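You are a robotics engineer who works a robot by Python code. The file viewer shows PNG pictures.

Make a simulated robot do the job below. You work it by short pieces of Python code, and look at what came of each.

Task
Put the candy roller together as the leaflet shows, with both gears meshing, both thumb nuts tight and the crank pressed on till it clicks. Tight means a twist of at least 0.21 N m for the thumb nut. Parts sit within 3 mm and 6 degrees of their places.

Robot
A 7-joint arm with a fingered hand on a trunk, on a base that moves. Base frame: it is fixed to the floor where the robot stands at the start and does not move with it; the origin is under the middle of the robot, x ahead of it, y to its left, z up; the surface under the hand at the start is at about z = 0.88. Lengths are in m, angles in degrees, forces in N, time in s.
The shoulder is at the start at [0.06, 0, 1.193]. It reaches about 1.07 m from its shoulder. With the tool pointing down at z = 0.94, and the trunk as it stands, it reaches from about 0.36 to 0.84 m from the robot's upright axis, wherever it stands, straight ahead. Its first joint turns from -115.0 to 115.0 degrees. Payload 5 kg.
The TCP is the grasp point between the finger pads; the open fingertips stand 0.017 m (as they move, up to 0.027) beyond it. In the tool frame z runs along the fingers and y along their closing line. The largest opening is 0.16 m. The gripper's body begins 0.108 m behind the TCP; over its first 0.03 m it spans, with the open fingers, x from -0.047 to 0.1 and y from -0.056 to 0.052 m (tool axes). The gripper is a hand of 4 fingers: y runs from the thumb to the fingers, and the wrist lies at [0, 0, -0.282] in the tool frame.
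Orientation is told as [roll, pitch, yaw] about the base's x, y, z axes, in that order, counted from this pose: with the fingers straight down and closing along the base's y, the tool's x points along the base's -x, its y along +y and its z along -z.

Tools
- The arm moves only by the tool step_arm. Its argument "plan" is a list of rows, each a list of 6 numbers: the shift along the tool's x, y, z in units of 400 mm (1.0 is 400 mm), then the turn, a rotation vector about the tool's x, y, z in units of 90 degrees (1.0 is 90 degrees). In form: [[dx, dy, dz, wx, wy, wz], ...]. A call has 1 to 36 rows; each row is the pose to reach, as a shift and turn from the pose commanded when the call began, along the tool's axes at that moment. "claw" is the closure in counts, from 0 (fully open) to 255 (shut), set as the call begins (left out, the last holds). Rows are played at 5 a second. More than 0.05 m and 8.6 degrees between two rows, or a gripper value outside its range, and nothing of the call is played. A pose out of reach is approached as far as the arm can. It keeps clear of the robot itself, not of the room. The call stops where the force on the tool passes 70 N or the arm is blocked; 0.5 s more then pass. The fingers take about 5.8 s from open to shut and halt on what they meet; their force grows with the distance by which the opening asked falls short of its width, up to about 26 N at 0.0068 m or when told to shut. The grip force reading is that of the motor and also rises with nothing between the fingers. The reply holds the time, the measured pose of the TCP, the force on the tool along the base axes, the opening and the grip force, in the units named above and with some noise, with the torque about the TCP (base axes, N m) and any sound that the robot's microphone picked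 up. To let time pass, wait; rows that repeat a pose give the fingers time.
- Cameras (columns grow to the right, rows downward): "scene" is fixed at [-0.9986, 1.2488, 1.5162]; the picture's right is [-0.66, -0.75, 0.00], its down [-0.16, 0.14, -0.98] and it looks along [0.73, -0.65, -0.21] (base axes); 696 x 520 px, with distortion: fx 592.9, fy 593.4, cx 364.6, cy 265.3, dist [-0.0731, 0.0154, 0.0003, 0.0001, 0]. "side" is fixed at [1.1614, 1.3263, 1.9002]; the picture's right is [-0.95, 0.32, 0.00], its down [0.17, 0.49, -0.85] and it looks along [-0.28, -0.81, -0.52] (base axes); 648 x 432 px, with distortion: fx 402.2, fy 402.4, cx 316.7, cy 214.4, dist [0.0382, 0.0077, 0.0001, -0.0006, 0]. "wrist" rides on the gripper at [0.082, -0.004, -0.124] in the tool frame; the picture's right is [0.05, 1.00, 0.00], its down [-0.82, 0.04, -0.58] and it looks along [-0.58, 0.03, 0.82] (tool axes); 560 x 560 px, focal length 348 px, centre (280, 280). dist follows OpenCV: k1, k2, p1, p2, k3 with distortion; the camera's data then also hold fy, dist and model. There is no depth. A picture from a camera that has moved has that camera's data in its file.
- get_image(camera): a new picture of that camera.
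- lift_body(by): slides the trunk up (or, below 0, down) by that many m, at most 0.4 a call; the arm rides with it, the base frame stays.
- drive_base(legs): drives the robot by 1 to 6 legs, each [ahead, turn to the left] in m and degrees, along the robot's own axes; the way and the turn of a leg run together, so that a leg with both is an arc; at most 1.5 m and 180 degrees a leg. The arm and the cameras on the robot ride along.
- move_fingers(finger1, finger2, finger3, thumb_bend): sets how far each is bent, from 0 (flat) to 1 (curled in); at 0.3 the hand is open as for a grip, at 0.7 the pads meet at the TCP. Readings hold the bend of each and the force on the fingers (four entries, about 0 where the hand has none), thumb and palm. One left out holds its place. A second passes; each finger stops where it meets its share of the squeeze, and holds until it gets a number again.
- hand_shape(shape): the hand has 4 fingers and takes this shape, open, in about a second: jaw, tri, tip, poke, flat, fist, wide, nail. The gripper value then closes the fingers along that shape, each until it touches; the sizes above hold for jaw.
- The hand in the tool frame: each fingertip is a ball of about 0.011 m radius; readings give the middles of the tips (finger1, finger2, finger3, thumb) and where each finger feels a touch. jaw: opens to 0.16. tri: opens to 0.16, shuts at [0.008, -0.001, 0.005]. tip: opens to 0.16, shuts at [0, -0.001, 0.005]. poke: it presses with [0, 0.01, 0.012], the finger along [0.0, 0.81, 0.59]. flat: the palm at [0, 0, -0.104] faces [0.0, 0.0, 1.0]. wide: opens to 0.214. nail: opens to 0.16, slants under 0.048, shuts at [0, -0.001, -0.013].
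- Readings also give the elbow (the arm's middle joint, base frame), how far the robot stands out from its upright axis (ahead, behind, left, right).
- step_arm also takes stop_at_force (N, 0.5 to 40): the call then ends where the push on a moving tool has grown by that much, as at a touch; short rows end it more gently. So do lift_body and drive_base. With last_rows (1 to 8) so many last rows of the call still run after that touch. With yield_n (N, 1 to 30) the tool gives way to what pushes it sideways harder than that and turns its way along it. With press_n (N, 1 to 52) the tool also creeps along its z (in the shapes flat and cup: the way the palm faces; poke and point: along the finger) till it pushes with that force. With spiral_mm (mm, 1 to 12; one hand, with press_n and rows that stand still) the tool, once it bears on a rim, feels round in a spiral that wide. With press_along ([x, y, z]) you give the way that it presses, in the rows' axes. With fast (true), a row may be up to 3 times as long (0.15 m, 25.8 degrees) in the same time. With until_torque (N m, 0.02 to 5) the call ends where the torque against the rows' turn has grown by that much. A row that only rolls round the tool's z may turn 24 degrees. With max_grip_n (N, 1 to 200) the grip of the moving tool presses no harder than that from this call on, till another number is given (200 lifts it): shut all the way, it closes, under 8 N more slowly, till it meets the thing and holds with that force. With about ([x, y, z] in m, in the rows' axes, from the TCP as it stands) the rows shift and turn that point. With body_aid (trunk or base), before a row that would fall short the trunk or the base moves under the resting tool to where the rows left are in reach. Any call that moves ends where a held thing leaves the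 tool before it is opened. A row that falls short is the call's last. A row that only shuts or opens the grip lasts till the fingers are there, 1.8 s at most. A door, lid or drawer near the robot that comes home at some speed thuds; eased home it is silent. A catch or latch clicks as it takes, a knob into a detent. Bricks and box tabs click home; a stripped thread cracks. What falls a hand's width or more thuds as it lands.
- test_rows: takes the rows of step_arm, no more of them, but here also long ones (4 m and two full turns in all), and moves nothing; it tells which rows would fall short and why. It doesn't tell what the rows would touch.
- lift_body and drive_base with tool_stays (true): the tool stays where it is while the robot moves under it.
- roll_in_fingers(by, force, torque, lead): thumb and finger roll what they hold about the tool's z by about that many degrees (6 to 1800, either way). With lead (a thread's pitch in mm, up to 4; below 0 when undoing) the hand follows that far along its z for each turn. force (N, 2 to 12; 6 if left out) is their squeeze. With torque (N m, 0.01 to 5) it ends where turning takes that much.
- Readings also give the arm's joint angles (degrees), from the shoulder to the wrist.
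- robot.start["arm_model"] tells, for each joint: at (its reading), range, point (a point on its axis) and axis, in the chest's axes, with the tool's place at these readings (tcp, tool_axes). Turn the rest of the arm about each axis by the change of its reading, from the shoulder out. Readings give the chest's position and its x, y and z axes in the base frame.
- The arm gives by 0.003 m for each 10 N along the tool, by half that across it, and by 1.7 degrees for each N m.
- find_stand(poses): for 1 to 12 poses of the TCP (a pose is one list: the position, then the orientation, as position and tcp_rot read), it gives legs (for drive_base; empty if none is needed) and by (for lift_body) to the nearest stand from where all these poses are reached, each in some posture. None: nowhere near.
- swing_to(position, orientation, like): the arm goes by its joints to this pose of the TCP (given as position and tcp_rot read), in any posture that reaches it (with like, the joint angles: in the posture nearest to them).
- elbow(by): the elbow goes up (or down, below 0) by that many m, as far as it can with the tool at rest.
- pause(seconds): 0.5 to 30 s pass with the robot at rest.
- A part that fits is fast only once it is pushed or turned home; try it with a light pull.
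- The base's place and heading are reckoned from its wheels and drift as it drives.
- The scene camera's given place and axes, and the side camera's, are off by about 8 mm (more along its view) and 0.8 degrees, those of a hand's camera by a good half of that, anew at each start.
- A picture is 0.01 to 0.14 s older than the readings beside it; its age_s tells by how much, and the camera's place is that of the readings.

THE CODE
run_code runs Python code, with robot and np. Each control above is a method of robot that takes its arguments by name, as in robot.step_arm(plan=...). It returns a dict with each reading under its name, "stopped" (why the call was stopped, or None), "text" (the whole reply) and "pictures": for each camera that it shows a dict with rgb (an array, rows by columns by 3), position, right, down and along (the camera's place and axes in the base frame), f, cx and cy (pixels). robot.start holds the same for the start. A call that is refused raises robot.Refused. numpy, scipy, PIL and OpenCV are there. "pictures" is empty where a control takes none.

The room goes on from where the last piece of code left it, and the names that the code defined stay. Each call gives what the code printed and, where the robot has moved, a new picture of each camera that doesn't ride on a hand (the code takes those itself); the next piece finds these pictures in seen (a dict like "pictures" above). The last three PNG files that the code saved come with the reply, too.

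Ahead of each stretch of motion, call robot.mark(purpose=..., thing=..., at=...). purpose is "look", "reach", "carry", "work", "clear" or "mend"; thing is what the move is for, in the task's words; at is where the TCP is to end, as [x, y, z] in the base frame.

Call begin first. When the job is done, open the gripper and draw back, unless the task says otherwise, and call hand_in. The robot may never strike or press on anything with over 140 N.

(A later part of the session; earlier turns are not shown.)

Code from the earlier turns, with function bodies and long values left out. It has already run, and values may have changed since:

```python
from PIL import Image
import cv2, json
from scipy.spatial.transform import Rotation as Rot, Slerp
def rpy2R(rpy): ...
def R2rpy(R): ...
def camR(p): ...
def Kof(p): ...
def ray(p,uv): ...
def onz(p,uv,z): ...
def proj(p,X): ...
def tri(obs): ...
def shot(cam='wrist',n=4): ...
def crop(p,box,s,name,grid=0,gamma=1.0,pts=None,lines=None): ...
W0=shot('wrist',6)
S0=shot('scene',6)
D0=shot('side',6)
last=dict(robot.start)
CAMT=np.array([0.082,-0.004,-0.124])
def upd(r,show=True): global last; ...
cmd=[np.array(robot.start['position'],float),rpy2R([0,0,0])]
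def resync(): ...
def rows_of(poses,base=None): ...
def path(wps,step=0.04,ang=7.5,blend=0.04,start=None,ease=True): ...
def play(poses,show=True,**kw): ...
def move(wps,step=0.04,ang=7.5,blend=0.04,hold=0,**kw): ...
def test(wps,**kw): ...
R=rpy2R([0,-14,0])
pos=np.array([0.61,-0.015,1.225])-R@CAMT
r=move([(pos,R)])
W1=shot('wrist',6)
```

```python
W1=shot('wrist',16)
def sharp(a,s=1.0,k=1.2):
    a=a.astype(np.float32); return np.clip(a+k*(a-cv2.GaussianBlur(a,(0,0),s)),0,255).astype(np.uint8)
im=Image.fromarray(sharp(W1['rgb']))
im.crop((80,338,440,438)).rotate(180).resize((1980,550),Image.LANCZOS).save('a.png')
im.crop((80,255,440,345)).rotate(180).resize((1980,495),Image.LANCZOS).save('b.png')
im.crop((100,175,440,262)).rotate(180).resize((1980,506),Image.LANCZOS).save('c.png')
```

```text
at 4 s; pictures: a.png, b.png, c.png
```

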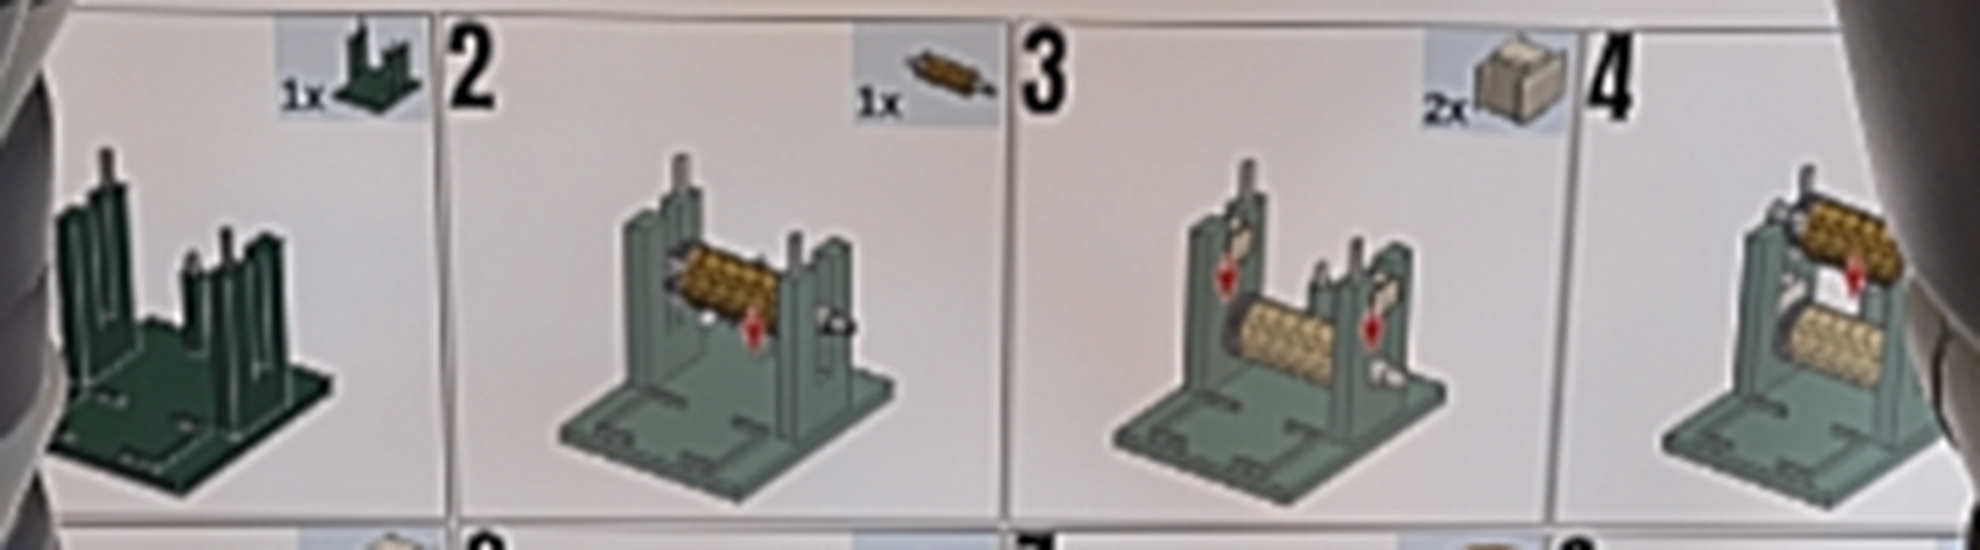

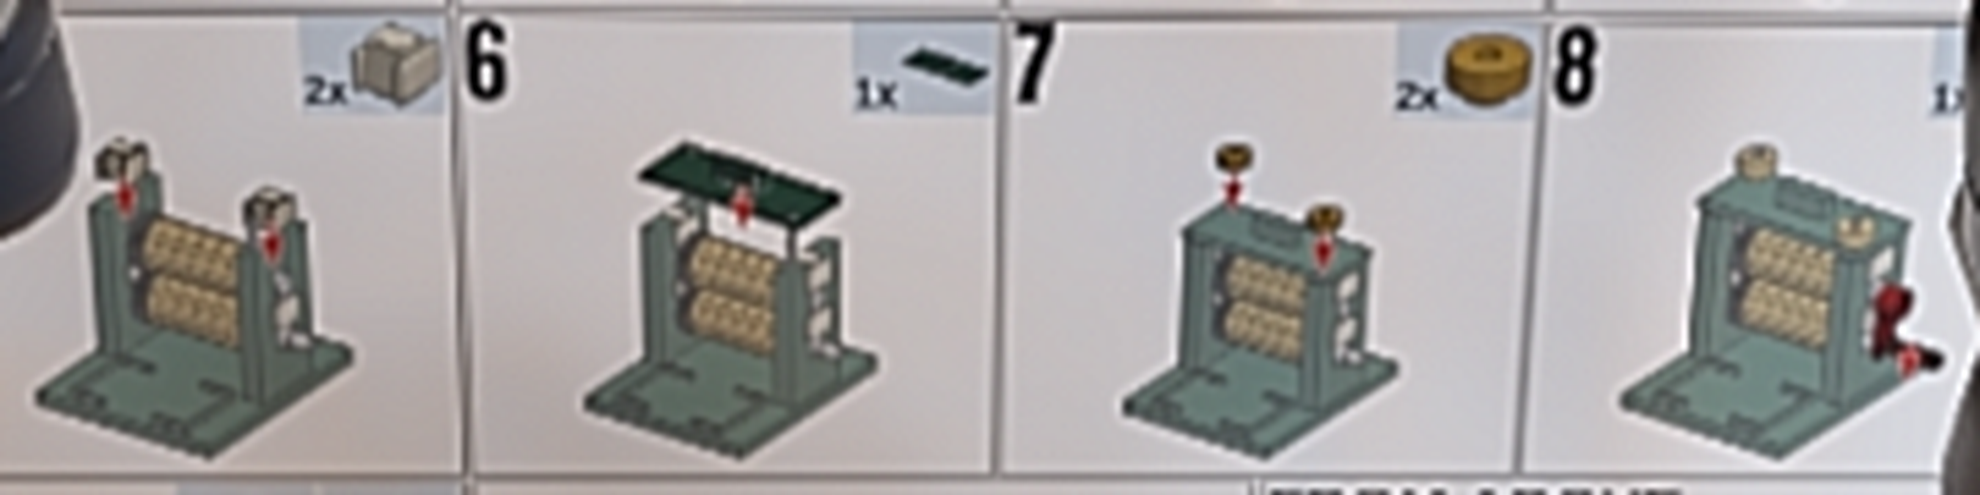

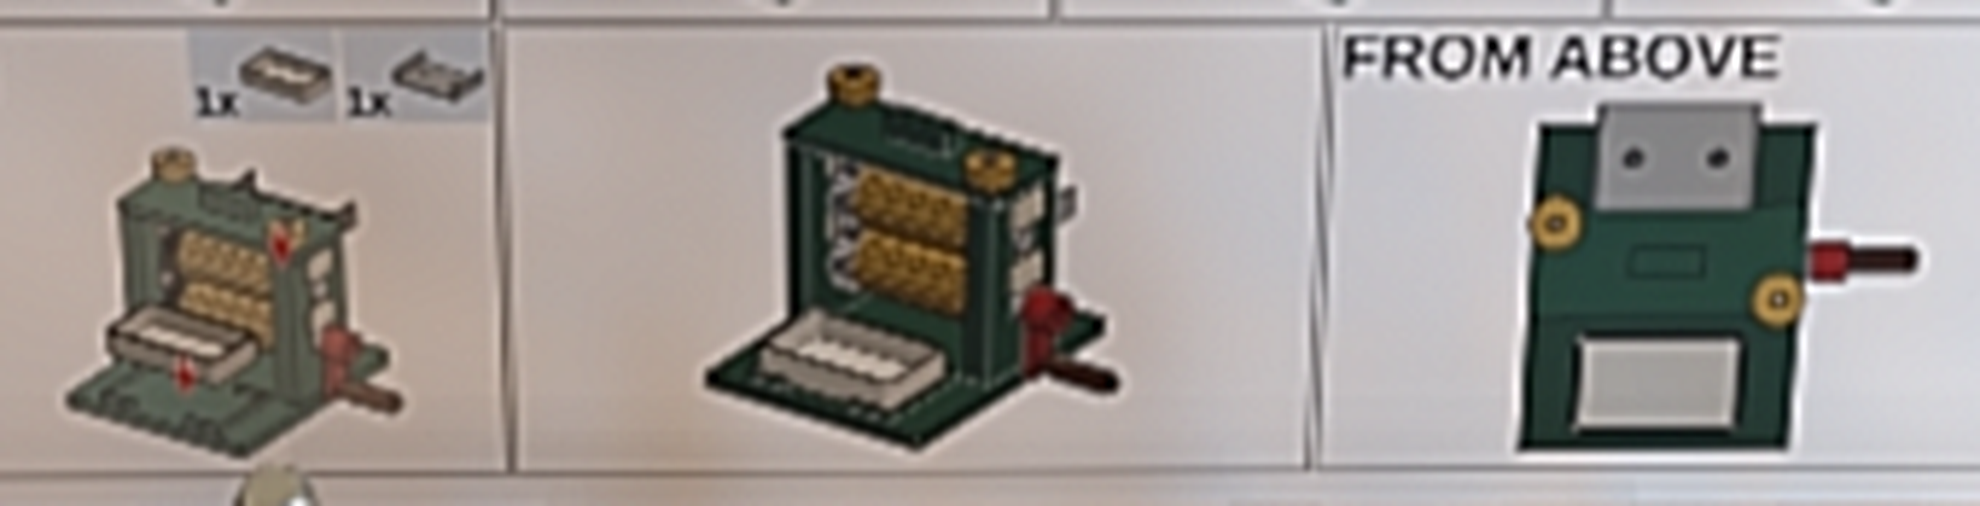

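```python
def tile(ims,name):
    w=sum(i.width for i in ims);h=max(i.height for i in ims);o=Image.new('RGB',(w,h));x=0
    for i in ims:o.paste(i,(x,0));x+=i.width
    o.save(name)
tile([im.crop(b).rotate(180).resize((720,720),Image.LANCZOS) for b in [(152,411,176,435),(356,321,380,345)]],'a.png')
tile([im.crop(b).rotate(180).resize((900,900),Image.LANCZOS) for b in [(245,180,325,260),(80,255,150,325)]],'b.png')
crop(W1,(160,0,440,190),6,'c.png',grid=10,gamma=.75)
```

```text
at 4 s; pictures: a.png, b.png, c.png
```

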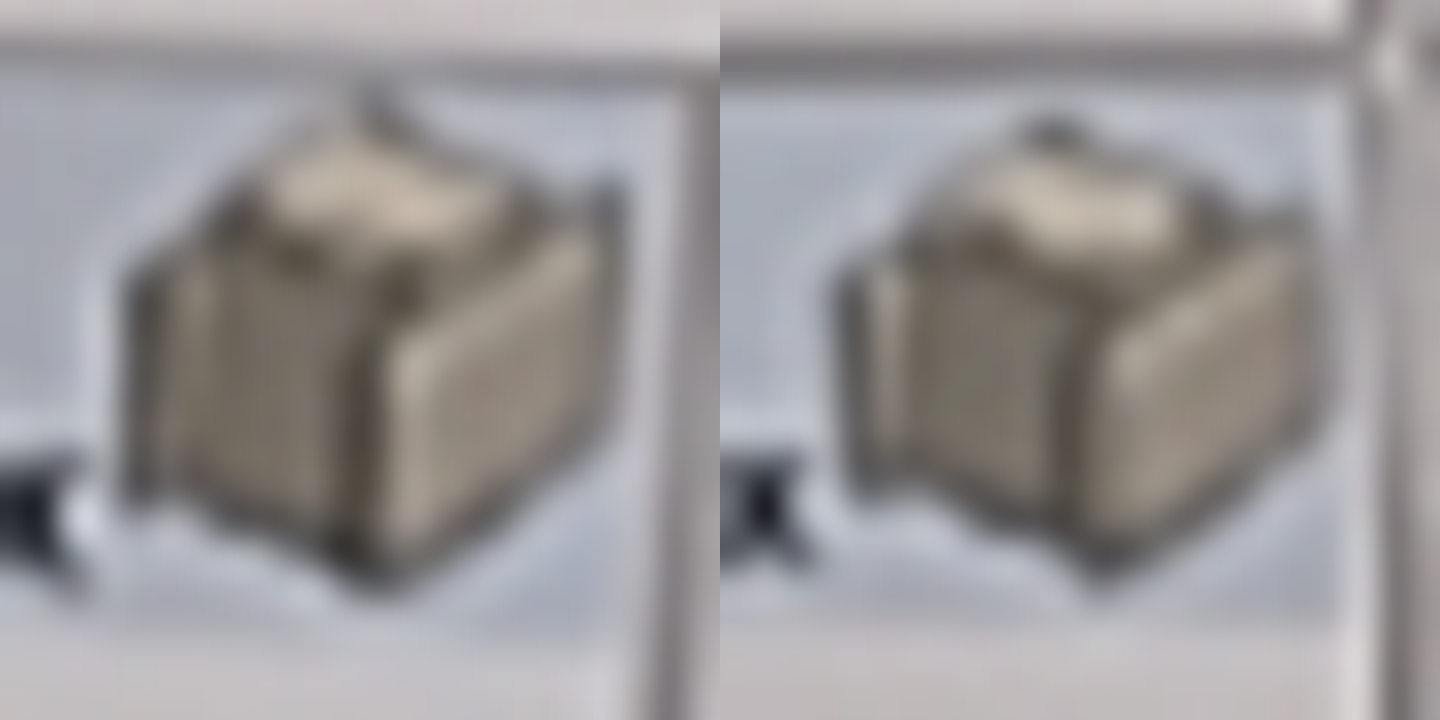

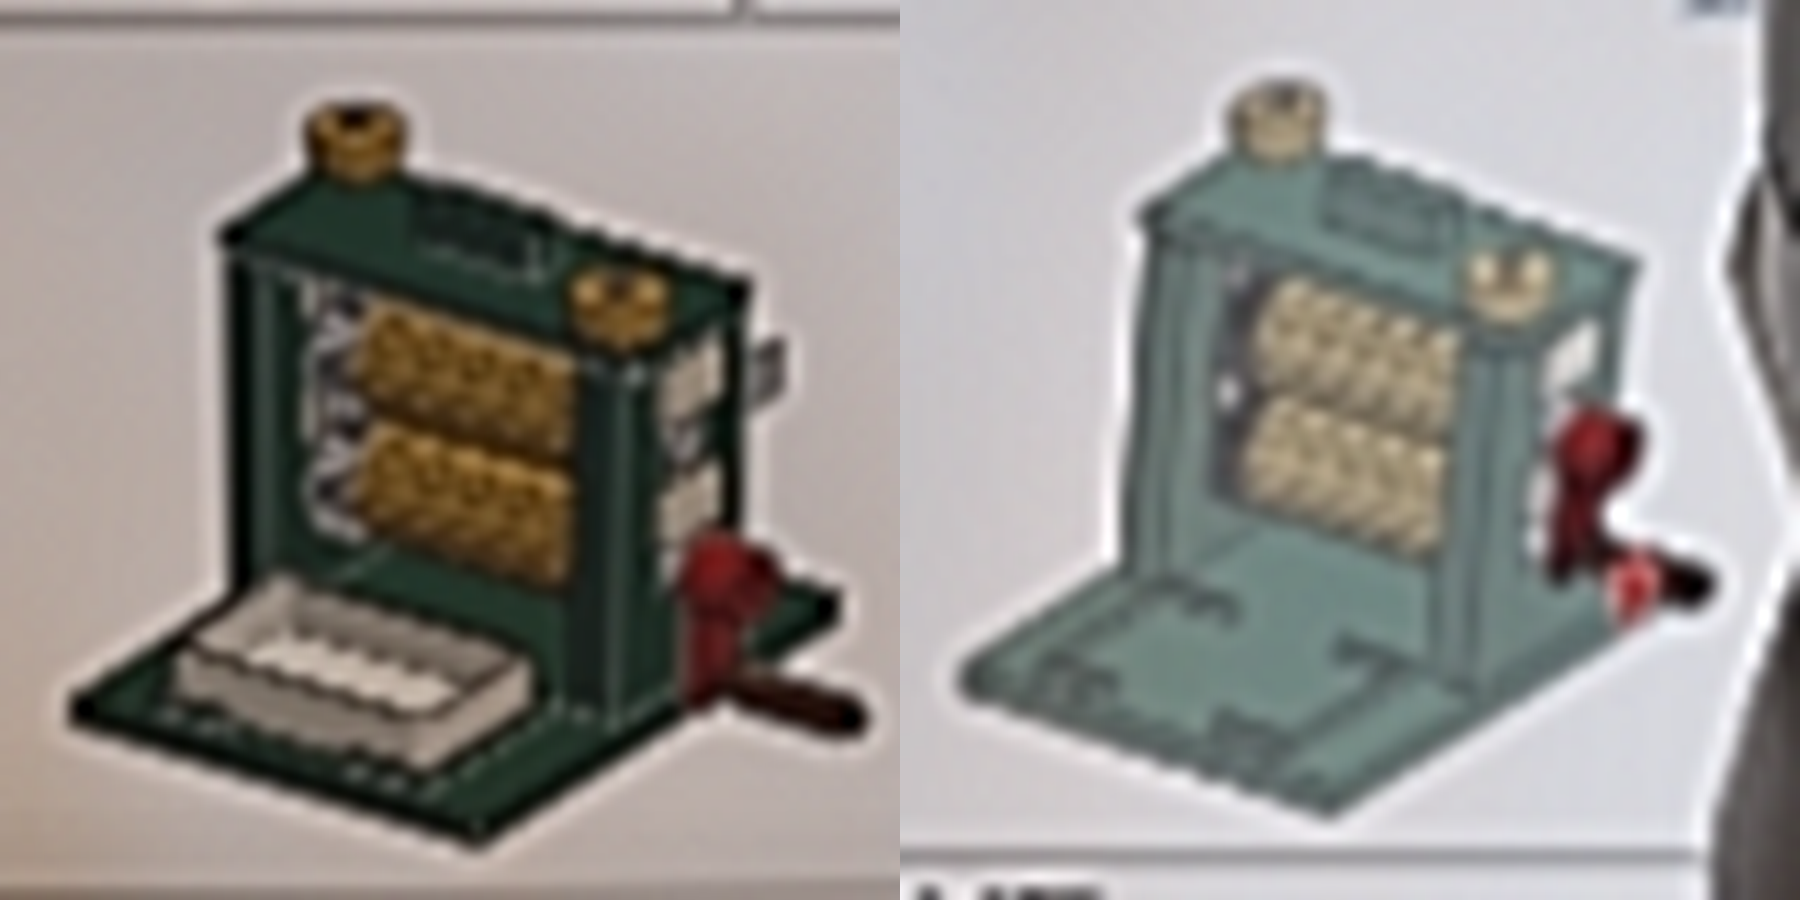

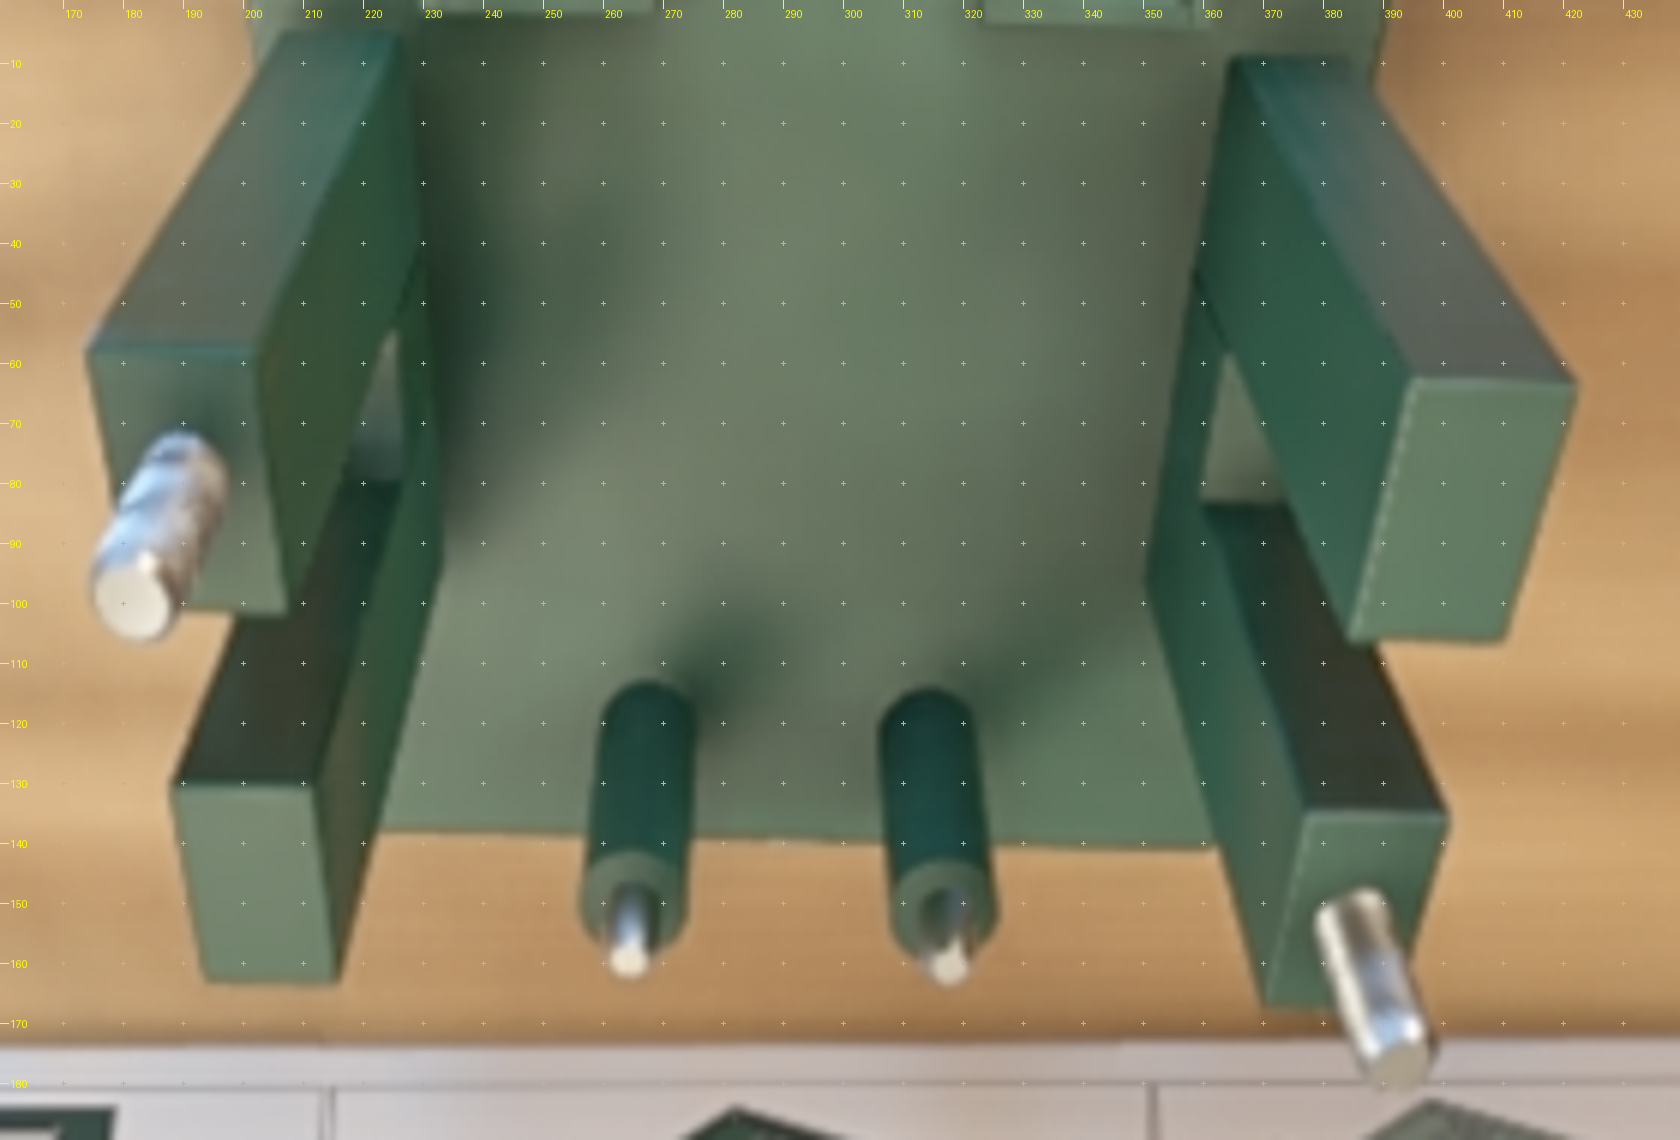

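```python
from scipy.optimize import least_squares
# frame model: params
names=['x','y','yaw','zt','yi','yo','xs','xo','zs','zstud','xstud','xp','yp','zp','zpin','xb']
f0=dict(x=.69,y=0,yaw=0,zt=1.0,yi=.048,yo=.062,xs=.008,xo=.032,zs=.92,zstud=1.02,xstud=.02,xp=.06,yp=.022,zp=.95,zpin=.96,xb=.075,zb=.888)
def fpt(f,loc):
    v=np.array([eval(e,{},f) if isinstance(e,str) else e for e in loc],float)
    c,s=np.cos(np.radians(f['yaw'])),np.sin(np.radians(f['yaw']))
    return np.array([f['x']+c*v[0]-s*v[1],f['y']+s*v[0]+c*v[1],v[2]])
obs1=[(('-xo','-yo','zt'),(173.7,57.5)),(('-xo','-yi','zt'),(202,58)),(('-xs','-yi','zt'),(207.3,102)),
(('xs','-yo','zt'),(187.8,130)),(('xs','-yi','zt'),(211.7,130.5)),(('xo','-yo','zt'),(193.5,163)),(('xo','-yi','zt'),(215.7,163.5)),
(('-xo','yi','zt'),(395,62.5)),(('-xo','yo','zt'),(422.5,63)),(('-xs','yi','zt'),(384.3,106)),(('-xs','yo','zt'),(410,106.5)),
(('xs','yi','zt'),(377.3,134.7)),(('xs','yo','zt'),(401.3,135)),(('xo','yi','zt'),(369.8,167.2)),
(('-xo','-yo','zb'),(206.5,4.5)),(('-xo','-yi','zb'),(226.5,5)),(('-xo','yi','zb'),(364.3,8.5)),(('-xo','yo','zb'),(384,9)),
(('xo','-yi','zb'),(233.3,93)),(('xo','yi','zb'),(350,96)),
(('xs','-yi','zs'),(226.5,79.5)),(('xs','yi','zs'),(359.5,83)),
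(('-xstud','-(yi+yo)/2','zstud'),(181.5,100)),(('xstud','(yi+yo)/2','zstud'),(392.5,177)),
(('xp','-yp','zpin'),(264.3,159.7)),(('xp','yp','zpin'),(317.7,160.7)),(('xp','-yp','zp'),(265,150)),(('xp','yp','zp'),(316.7,151.5))]
def res(v):
    f=dict(f0);f.update(zip(names,v))
    return np.concatenate([proj(W1,fpt(f,l))[0]-uv for l,uv in obs1])
s=least_squares(res,[f0[n] for n in names],x_scale=.01);F=dict(f0);F.update(zip(names,s.x))
print({k:round(v,4) for k,v in F.items()});print(s.fun.reshape(-1,2).T.round(1))
# counter front edge and floor things
for uv in [(0,141),(280,134),(550,128)]: print('edge',onz(W0,uv,.88))
print('right end',onz(W1,(0,77),.88),onz(W1,(70,190),.88))
print('floor line',onz(W0,(87,80),0),onz(W0,(388,73),0))
print('chair',onz(D0,(519,353),0),onz(D0,(590,428),0),onz(W0,(440,44),.85))
print('base',onz(D0,(398,290),.25),onz(D0,(497,325),.25),onz(D0,(460,352),.25),onz(D0,(425,277),.25))
```

```text
{'x': np.float64(0.7069), 'y': np.float64(-0.0037), 'yaw': np.float64(1.9381), 'zt': np.float64(1.0083), 'yi': np.float64(0.0532), 'yo': np.float64(0.0685), 'xs': np.float64(0.0089), 'xo': np.float64(0.0321), 'zs': np.float64(0.9224), 'zstud': np.float64(1.0369), 'xstud': np.float64(0.0212), 'xp': np.float64(0.0571), 'yp': np.float64(0.0224), 'zp': np.float64(0.9431), 'zpin': np.float64(0.9585), 'xb': np.float64(0.075), 'zb': 0.888}
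[[ 0.  -0.4  0.2 -0.4 -0.3  0.1  0.2 -0.2  0.   0.2 -0.1  0.4  0.3  0.1  0.4  0.2 -0.8 -0.8  0.3 -0.4  0.3 -0.  -0.3  0.9 -0.   0.   0.  -0. ]
 [-0.6 -0.4 -0.3  0.   0.1  0.1  0.1 -0.1  0.1  0.   0.1 -0.1  0.1  0.1  0.4  0.4  0.3  0.3  0.2 -0.   0.2 -0.1 -0.3 -0.2 -0.1  0.1  0.1 -0.1]]
edge [0.5321 0.0261 0.88  ]
edge [0.504  0.3945 0.88  ]
edge [0.4783 0.7426 0.88  ]
right end [ 0.7421 -0.2702  0.88  ] [ 0.8631 -0.2553  0.88  ]
floor line [ 0.5603 -0.261   0.    ] [0.4862 0.7584 0.    ]
chair [-0.4484  0.2095  0.    ] [-0.4453  0.6602  0.    ] [0.3973 0.5835 0.85  ]
base [ 0.1087 -0.2408  0.25  ] [-0.2602  0.1722  0.25  ] [0.0369 0.2607 0.25  ] [-0.1085 -0.2925  0.25  ]
at 4 s; pictures: none, as the robot has not moved
```

```python
def recal(p,obs,sp=.008,sa=.8):
    def mk(v):
        q=dict(p);M=camR(p)@Rot.from_rotvec(v[3:],degrees=True).as_matrix().T
        q['position']=p['position']+v[:3];q['right'],q['down'],q['along']=M;return q
    def rs(v):
        q=mk(v);return np.r_[np.concatenate([proj(q,X)[0]-uv for X,uv in obs])/1.0,v[:3]/sp,v[3:]/sa]
    s=least_squares(rs,np.zeros(6),x_scale=[.01]*3+[1]*3);print(s.x,s.fun.round(1));return mk(s.x)
sA=fpt(F,('xstud','(yi+yo)/2','zstud'));sB=fpt(F,('-xstud','-(yi+yo)/2','zstud'))
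nA=onz(W0,(400.3,234.6),.895);nB=onz(W0,(307,359),.895);lb=onz(W0,(150,307.5),.883)
Dc=recal(D0,[(sA,(320,223)),(sB,(319.7,206)),(nA,(402.3,340.5)),(nB,(306.5,337.3)),(lb,(308.5,275.5))])
Sc=recal(S0,[(sA,(293,288)),(sB,(326,283.5)),(nA,(169,366.7)),(lb,(254,330.5))])
th=np.linspace(0,2*np.pi,60)
circ=lambda r,z,c=(0,0):np.c_[c[0]+r*np.cos(th),c[1]+r*np.sin(th),th*0+z]
crop(Dc,(340,180,648,432),5,'a.png',grid=20,lines=[circ(.3,0),circ(.3,.25),[[0,0,0],[0,0,1.2]],[[.555,-.27,.88],[.475,.77,.88],[.475,.77,0]]])
crop(Sc,(40,220,620,520),3,'b.png',grid=20,lines=[circ(.3,0),circ(.3,.25),[[0,0,0],[0,0,1.2]],[[.555,-.27,0],[.555,-.27,.88],[.475,.77,.88],[.475,.77,0]]])
Rcr=np.array([[0,0,1],[1,0,0],[0,1,0]]).T.astype(float);print(np.linalg.det(Rcr),R2rpy(Rcr))
poses=[[.913,.469,.9,0,0,0],[.909,.277,.9,0,0,0],[.832,.639,.91,0,0,180],[.832,.639,1.1,0,0,180],[.707,0,1.08,0,0,-90],[.707,0,.93,0,0,-90],[.71,-.11,.93,0,45,-90]]
print(robot.find_stand(poses=poses)['text'])
```

```text
[ 0.0014 -0.0016 -0.0009 -0.016  -0.238   0.2628] [-0.3 -0.4 -0.9  0.1 -0.3  0.6 -0.1 -0.7  1.5  0.4  0.2 -0.2 -0.1 -0.  -0.3  0.3]
[-0.0007  0.0019  0.004  -0.3141 -1.2498 -0.2948] [-0.  -0.5  0.4  0.4 -0.6  0.   0.3 -0.1 -0.1  0.2  0.5 -0.4 -1.6 -0.4]
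solution.py:74: UserWarning: Gimbal lock detected. Setting third angle to zero since it is not possible to uniquely determine all angles.
1.0 [90. 90.  0.]
legs: None
by: None
at 4 s; pictures: scene, side, a.png, b.png
```

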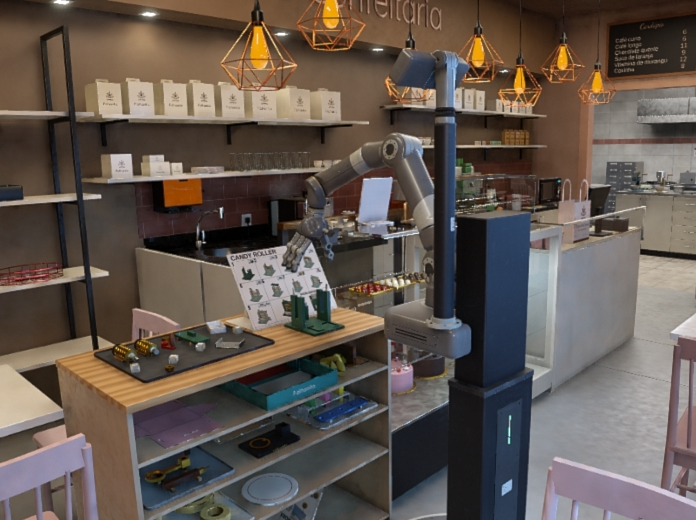

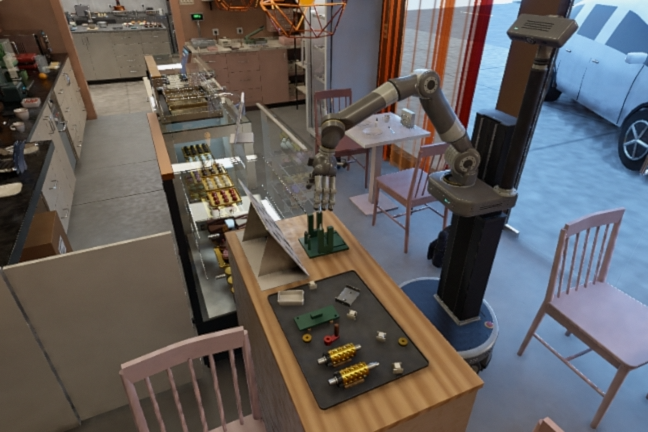

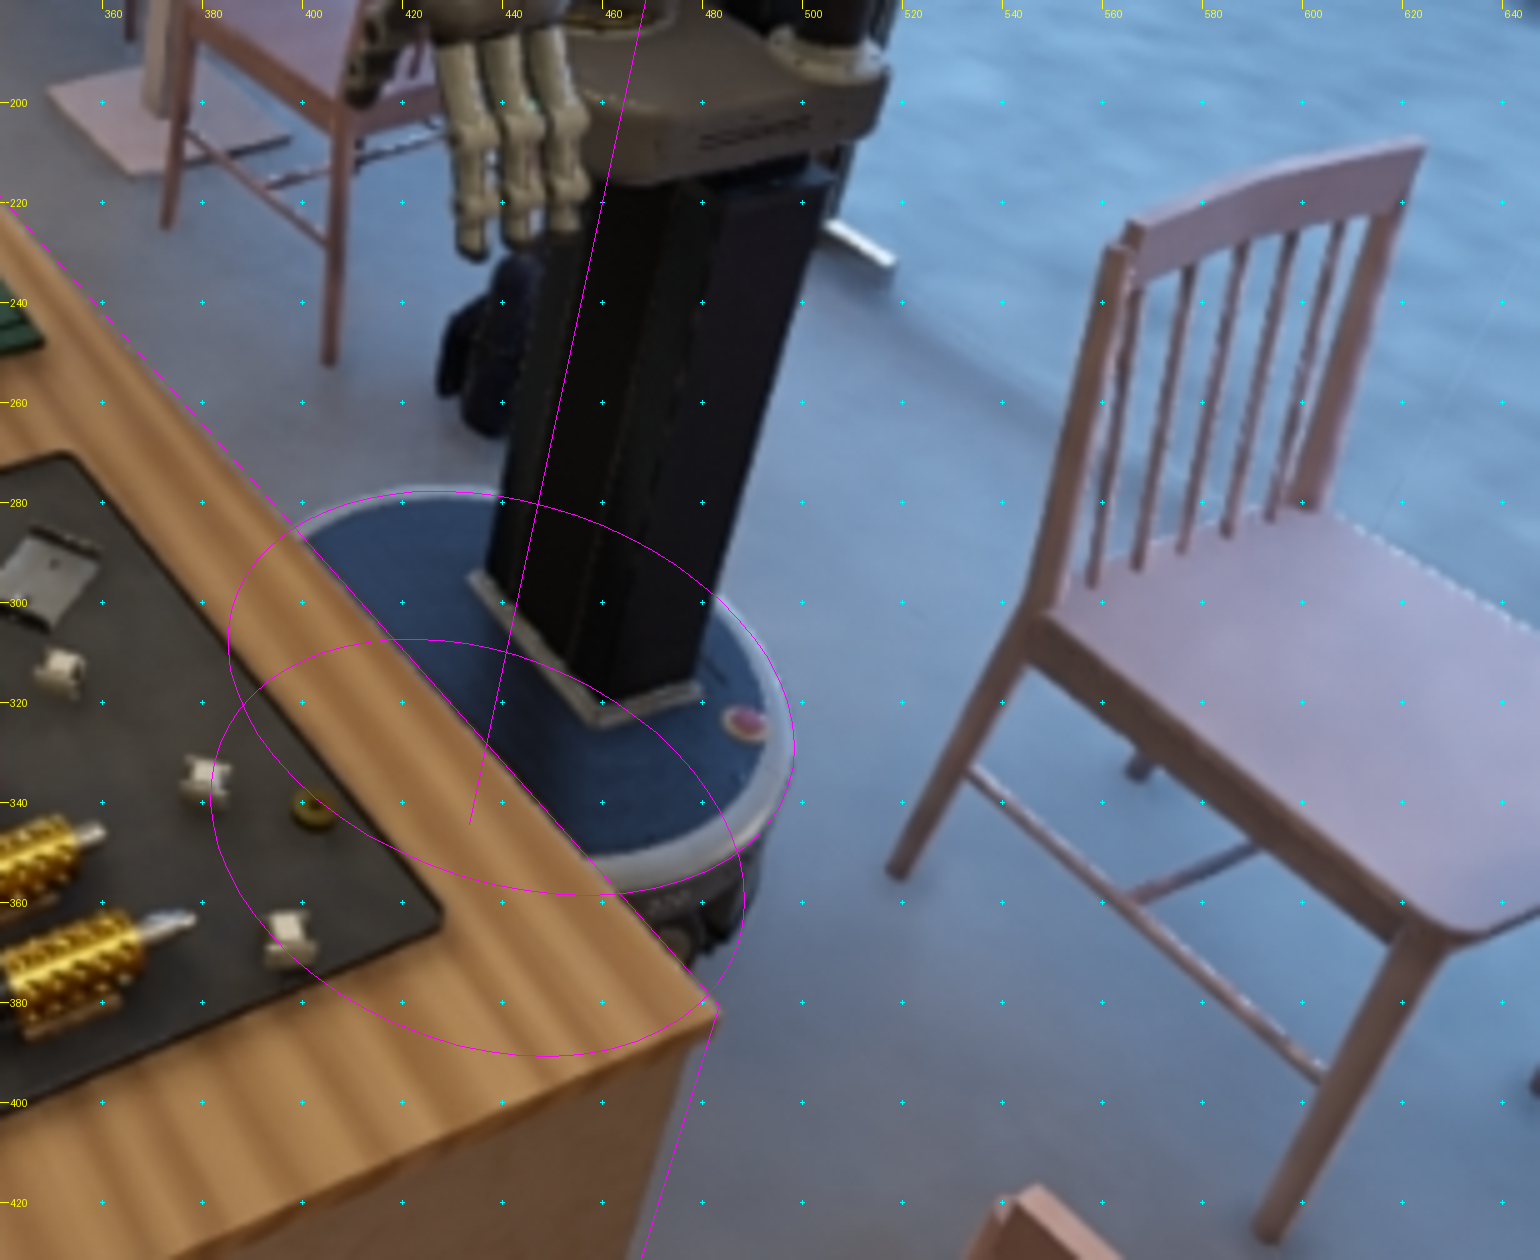

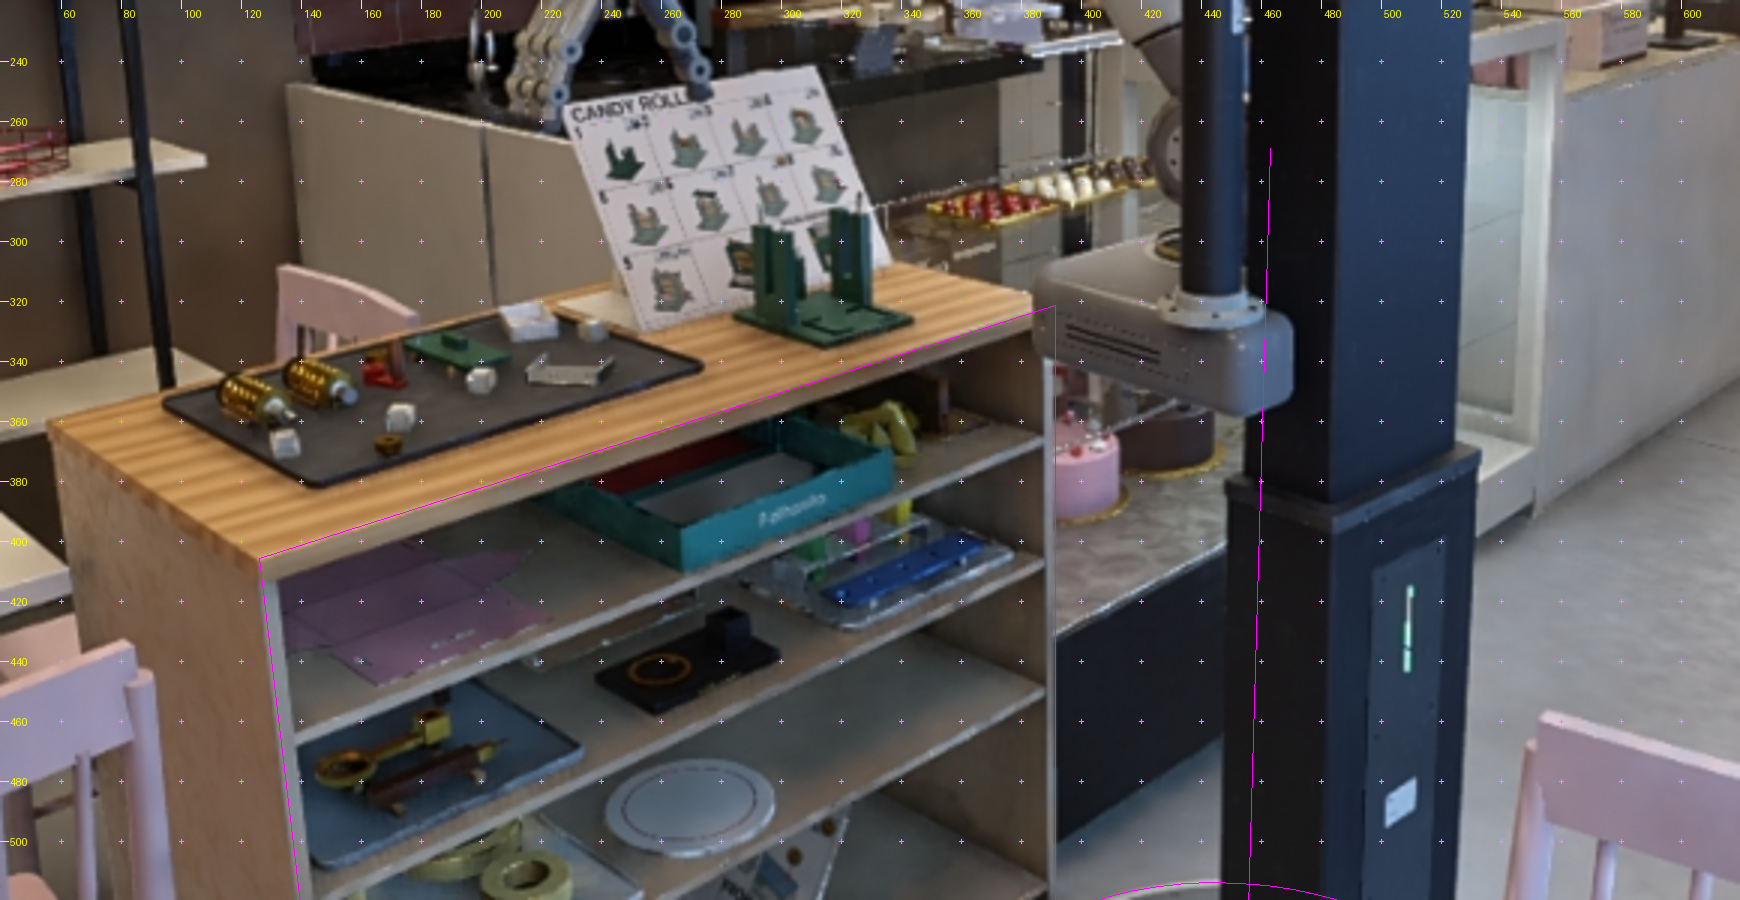

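```python
def endof(legs):
    x=y=h=0
    for d,t in legs:
        t=np.radians(t);c=d if abs(t)<1e-6 else 2*d/t*np.sin(t/2)
        x+=c*np.cos(h+t/2);y+=c*np.sin(h+t/2);h+=t
    return np.array([x,y,np.degrees(h)])
mk=lambda v:[[0.03,float(v[0])],[float(v[1]),0],[0.04,float(10-v[0])]]
s=least_squares(lambda v:endof(mk(v))[:2]-[.172,.205],[55,.2],x_scale=[50,.2]);legs=mk(s.x);print(legs,endof(legs))
robot.mark(purpose='reach',thing='drive roller',at=list(map(float,cmd[0])))
r=upd(robot.drive_base(legs=legs,tool_stays=True));print(r['text']);resync()
W2=shot('wrist',8);crop(W2,(0,0,560,560),2,'a.png')
```

```text
[[0.03, 56.18883816286247], [0.2048168153048363, 0], [0.04, -46.18883816286247]] [ 0.172  0.205 10.   ]
t 23.3 pos [0.7181, -0.0096, 1.123] rot [-0.1, -13.9, -0.5] F [-0.3, -0.1, 0.1] T [-0.04, 0.04, 0.0] w 0.1599 gf 0.0 stopped None
time_s: 23.3
position: [0.7181, -0.0096, 1.123]
tcp_rot: [-0.1, -13.9, -0.5]
ft_force: [-0.3, -0.1, 0.1]
ft_torque: [-0.04, 0.04, 0.0]
grip_width: 0.1599
finger_force: 0.0
shape: jaw
bend: [0.3, 0.3, 0.3, 0.3]
finger forces: [0.0, 0.0, 0.1, 0.0, 0.0, 0.0]
fingertips: [[0.0301, 0.0895, 0.0054], [-0.0002, 0.0897, 0.0061], [-0.0302, 0.0901, 0.0061], [0.0008, -0.0919, 0.0036]]
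joint angles: [51.3, 12.6, 14.2, 108.2, -10.3, 55.1, -134.3]
elbow: [0.3263, 0.1506, 1.5629]
trunk travel left (down, up): [-0.802, 0.188]
robot x, y, heading: [0.1695, 0.2115, 10.0]
stands out: [0.562, 0.302, 0.345, 0.423]
chest position: [0.1695, 0.2105, 1.1925]
chest axes: [[0.9844, 0.1761, -0.0002], [-0.1761, 0.9844, 0.0001], [0.0002, 0.0, 1.0]]
at 23 s; pictures: scene, side, a.png
```

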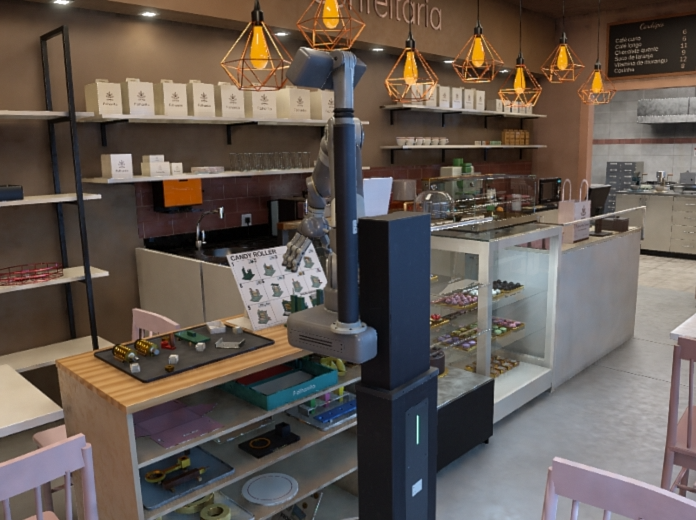

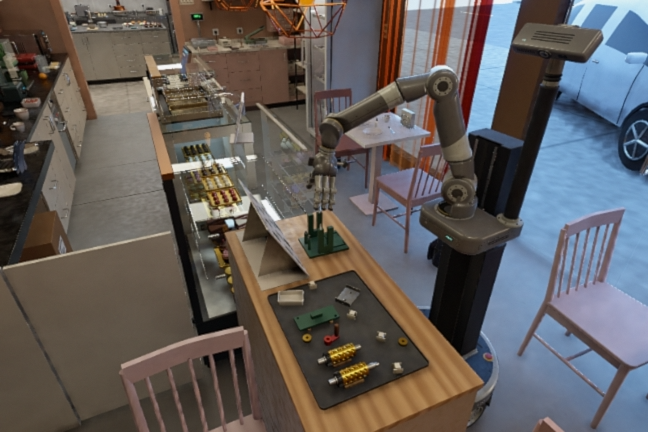

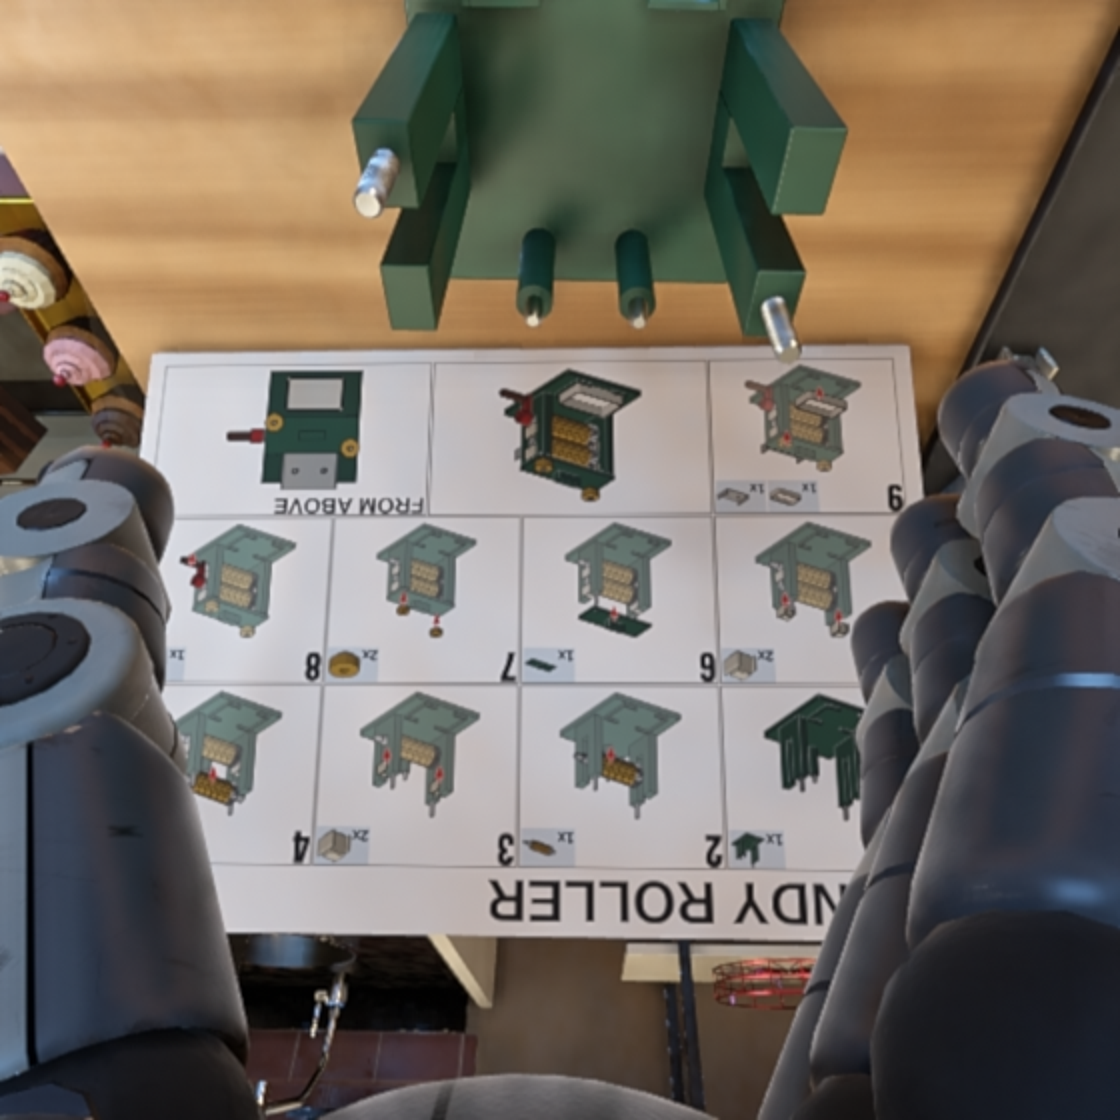

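```python
ps=[robot.get_image(camera='wrist')['pictures']['wrist'] for i in range(3)]
for p in ps: print(p['position'],p['along'],p['right'])
def wshot(n=6):
    p=shot('wrist',n);p['cmd']=(cmd[0].copy(),cmd[1].copy());p['meas']=(np.array(last['position']),rpy2R(last['tcp_rot']));p['tips']=np.array(last['fingertips']);p['q']=last['joint angles'];return p
W2=wshot()
robot.mark(purpose='reach',thing='drive roller',at=[0.832,0.639,0.91])
move([([0.71,0.13,1.11],[0,0,-85])]);print(last['joint angles'])
W3=wshot();crop(W3,(0,0,560,560),2,'a.png')
move([([0.77,0.42,1.08],[0,0,-130])]);print(last['joint angles'])
W4=wshot();crop(W4,(0,0,560,560),2,'b.png')
t=test([([0.83,0.63,1.03],[0,0,-180])])
```

```text
[ 0.6091 -0.0146  1.2255] [ 0.7557  0.0227 -0.6545] [-0.0425  0.999  -0.0145]
[ 0.6091 -0.0146  1.2255] [ 0.7557  0.0227 -0.6545] [-0.0425  0.999  -0.0145]
[ 0.6091 -0.0146  1.2255] [ 0.7557  0.0227 -0.6545] [-0.0425  0.999  -0.0145]
t 26.4 pos [0.7094, 0.1295, 1.1108] rot [-0.1, -0.1, -84.8] F [0.0, -0.7, -0.1] T [0.0, 0.02, 0.02] w 0.1599 gf 0.1 stopped None
[26.7, 13.9, 6.8, 106.7, -21.3, 69.9, -33.3]
t 28.9 pos [0.7679, 0.4193, 1.0806] rot [-0.2, 0.1, -130.0] F [0.3, 0.0, 0.6] T [0.04, -0.02, -0.05] w 0.1599 gf 0.1 stopped None
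[-3.4, 27.4, 8.7, 91.8, -24.3, 71.9, 43.4]
every row is in reach
fingertips at the last pose, as now bent (base frame): [[0.859, 0.539, 1.025], [0.829, 0.539, 1.025], [0.799, 0.539, 1.025], [0.829, 0.721, 1.026]]
at 29 s; pictures: scene, side, a.png, b.png
```

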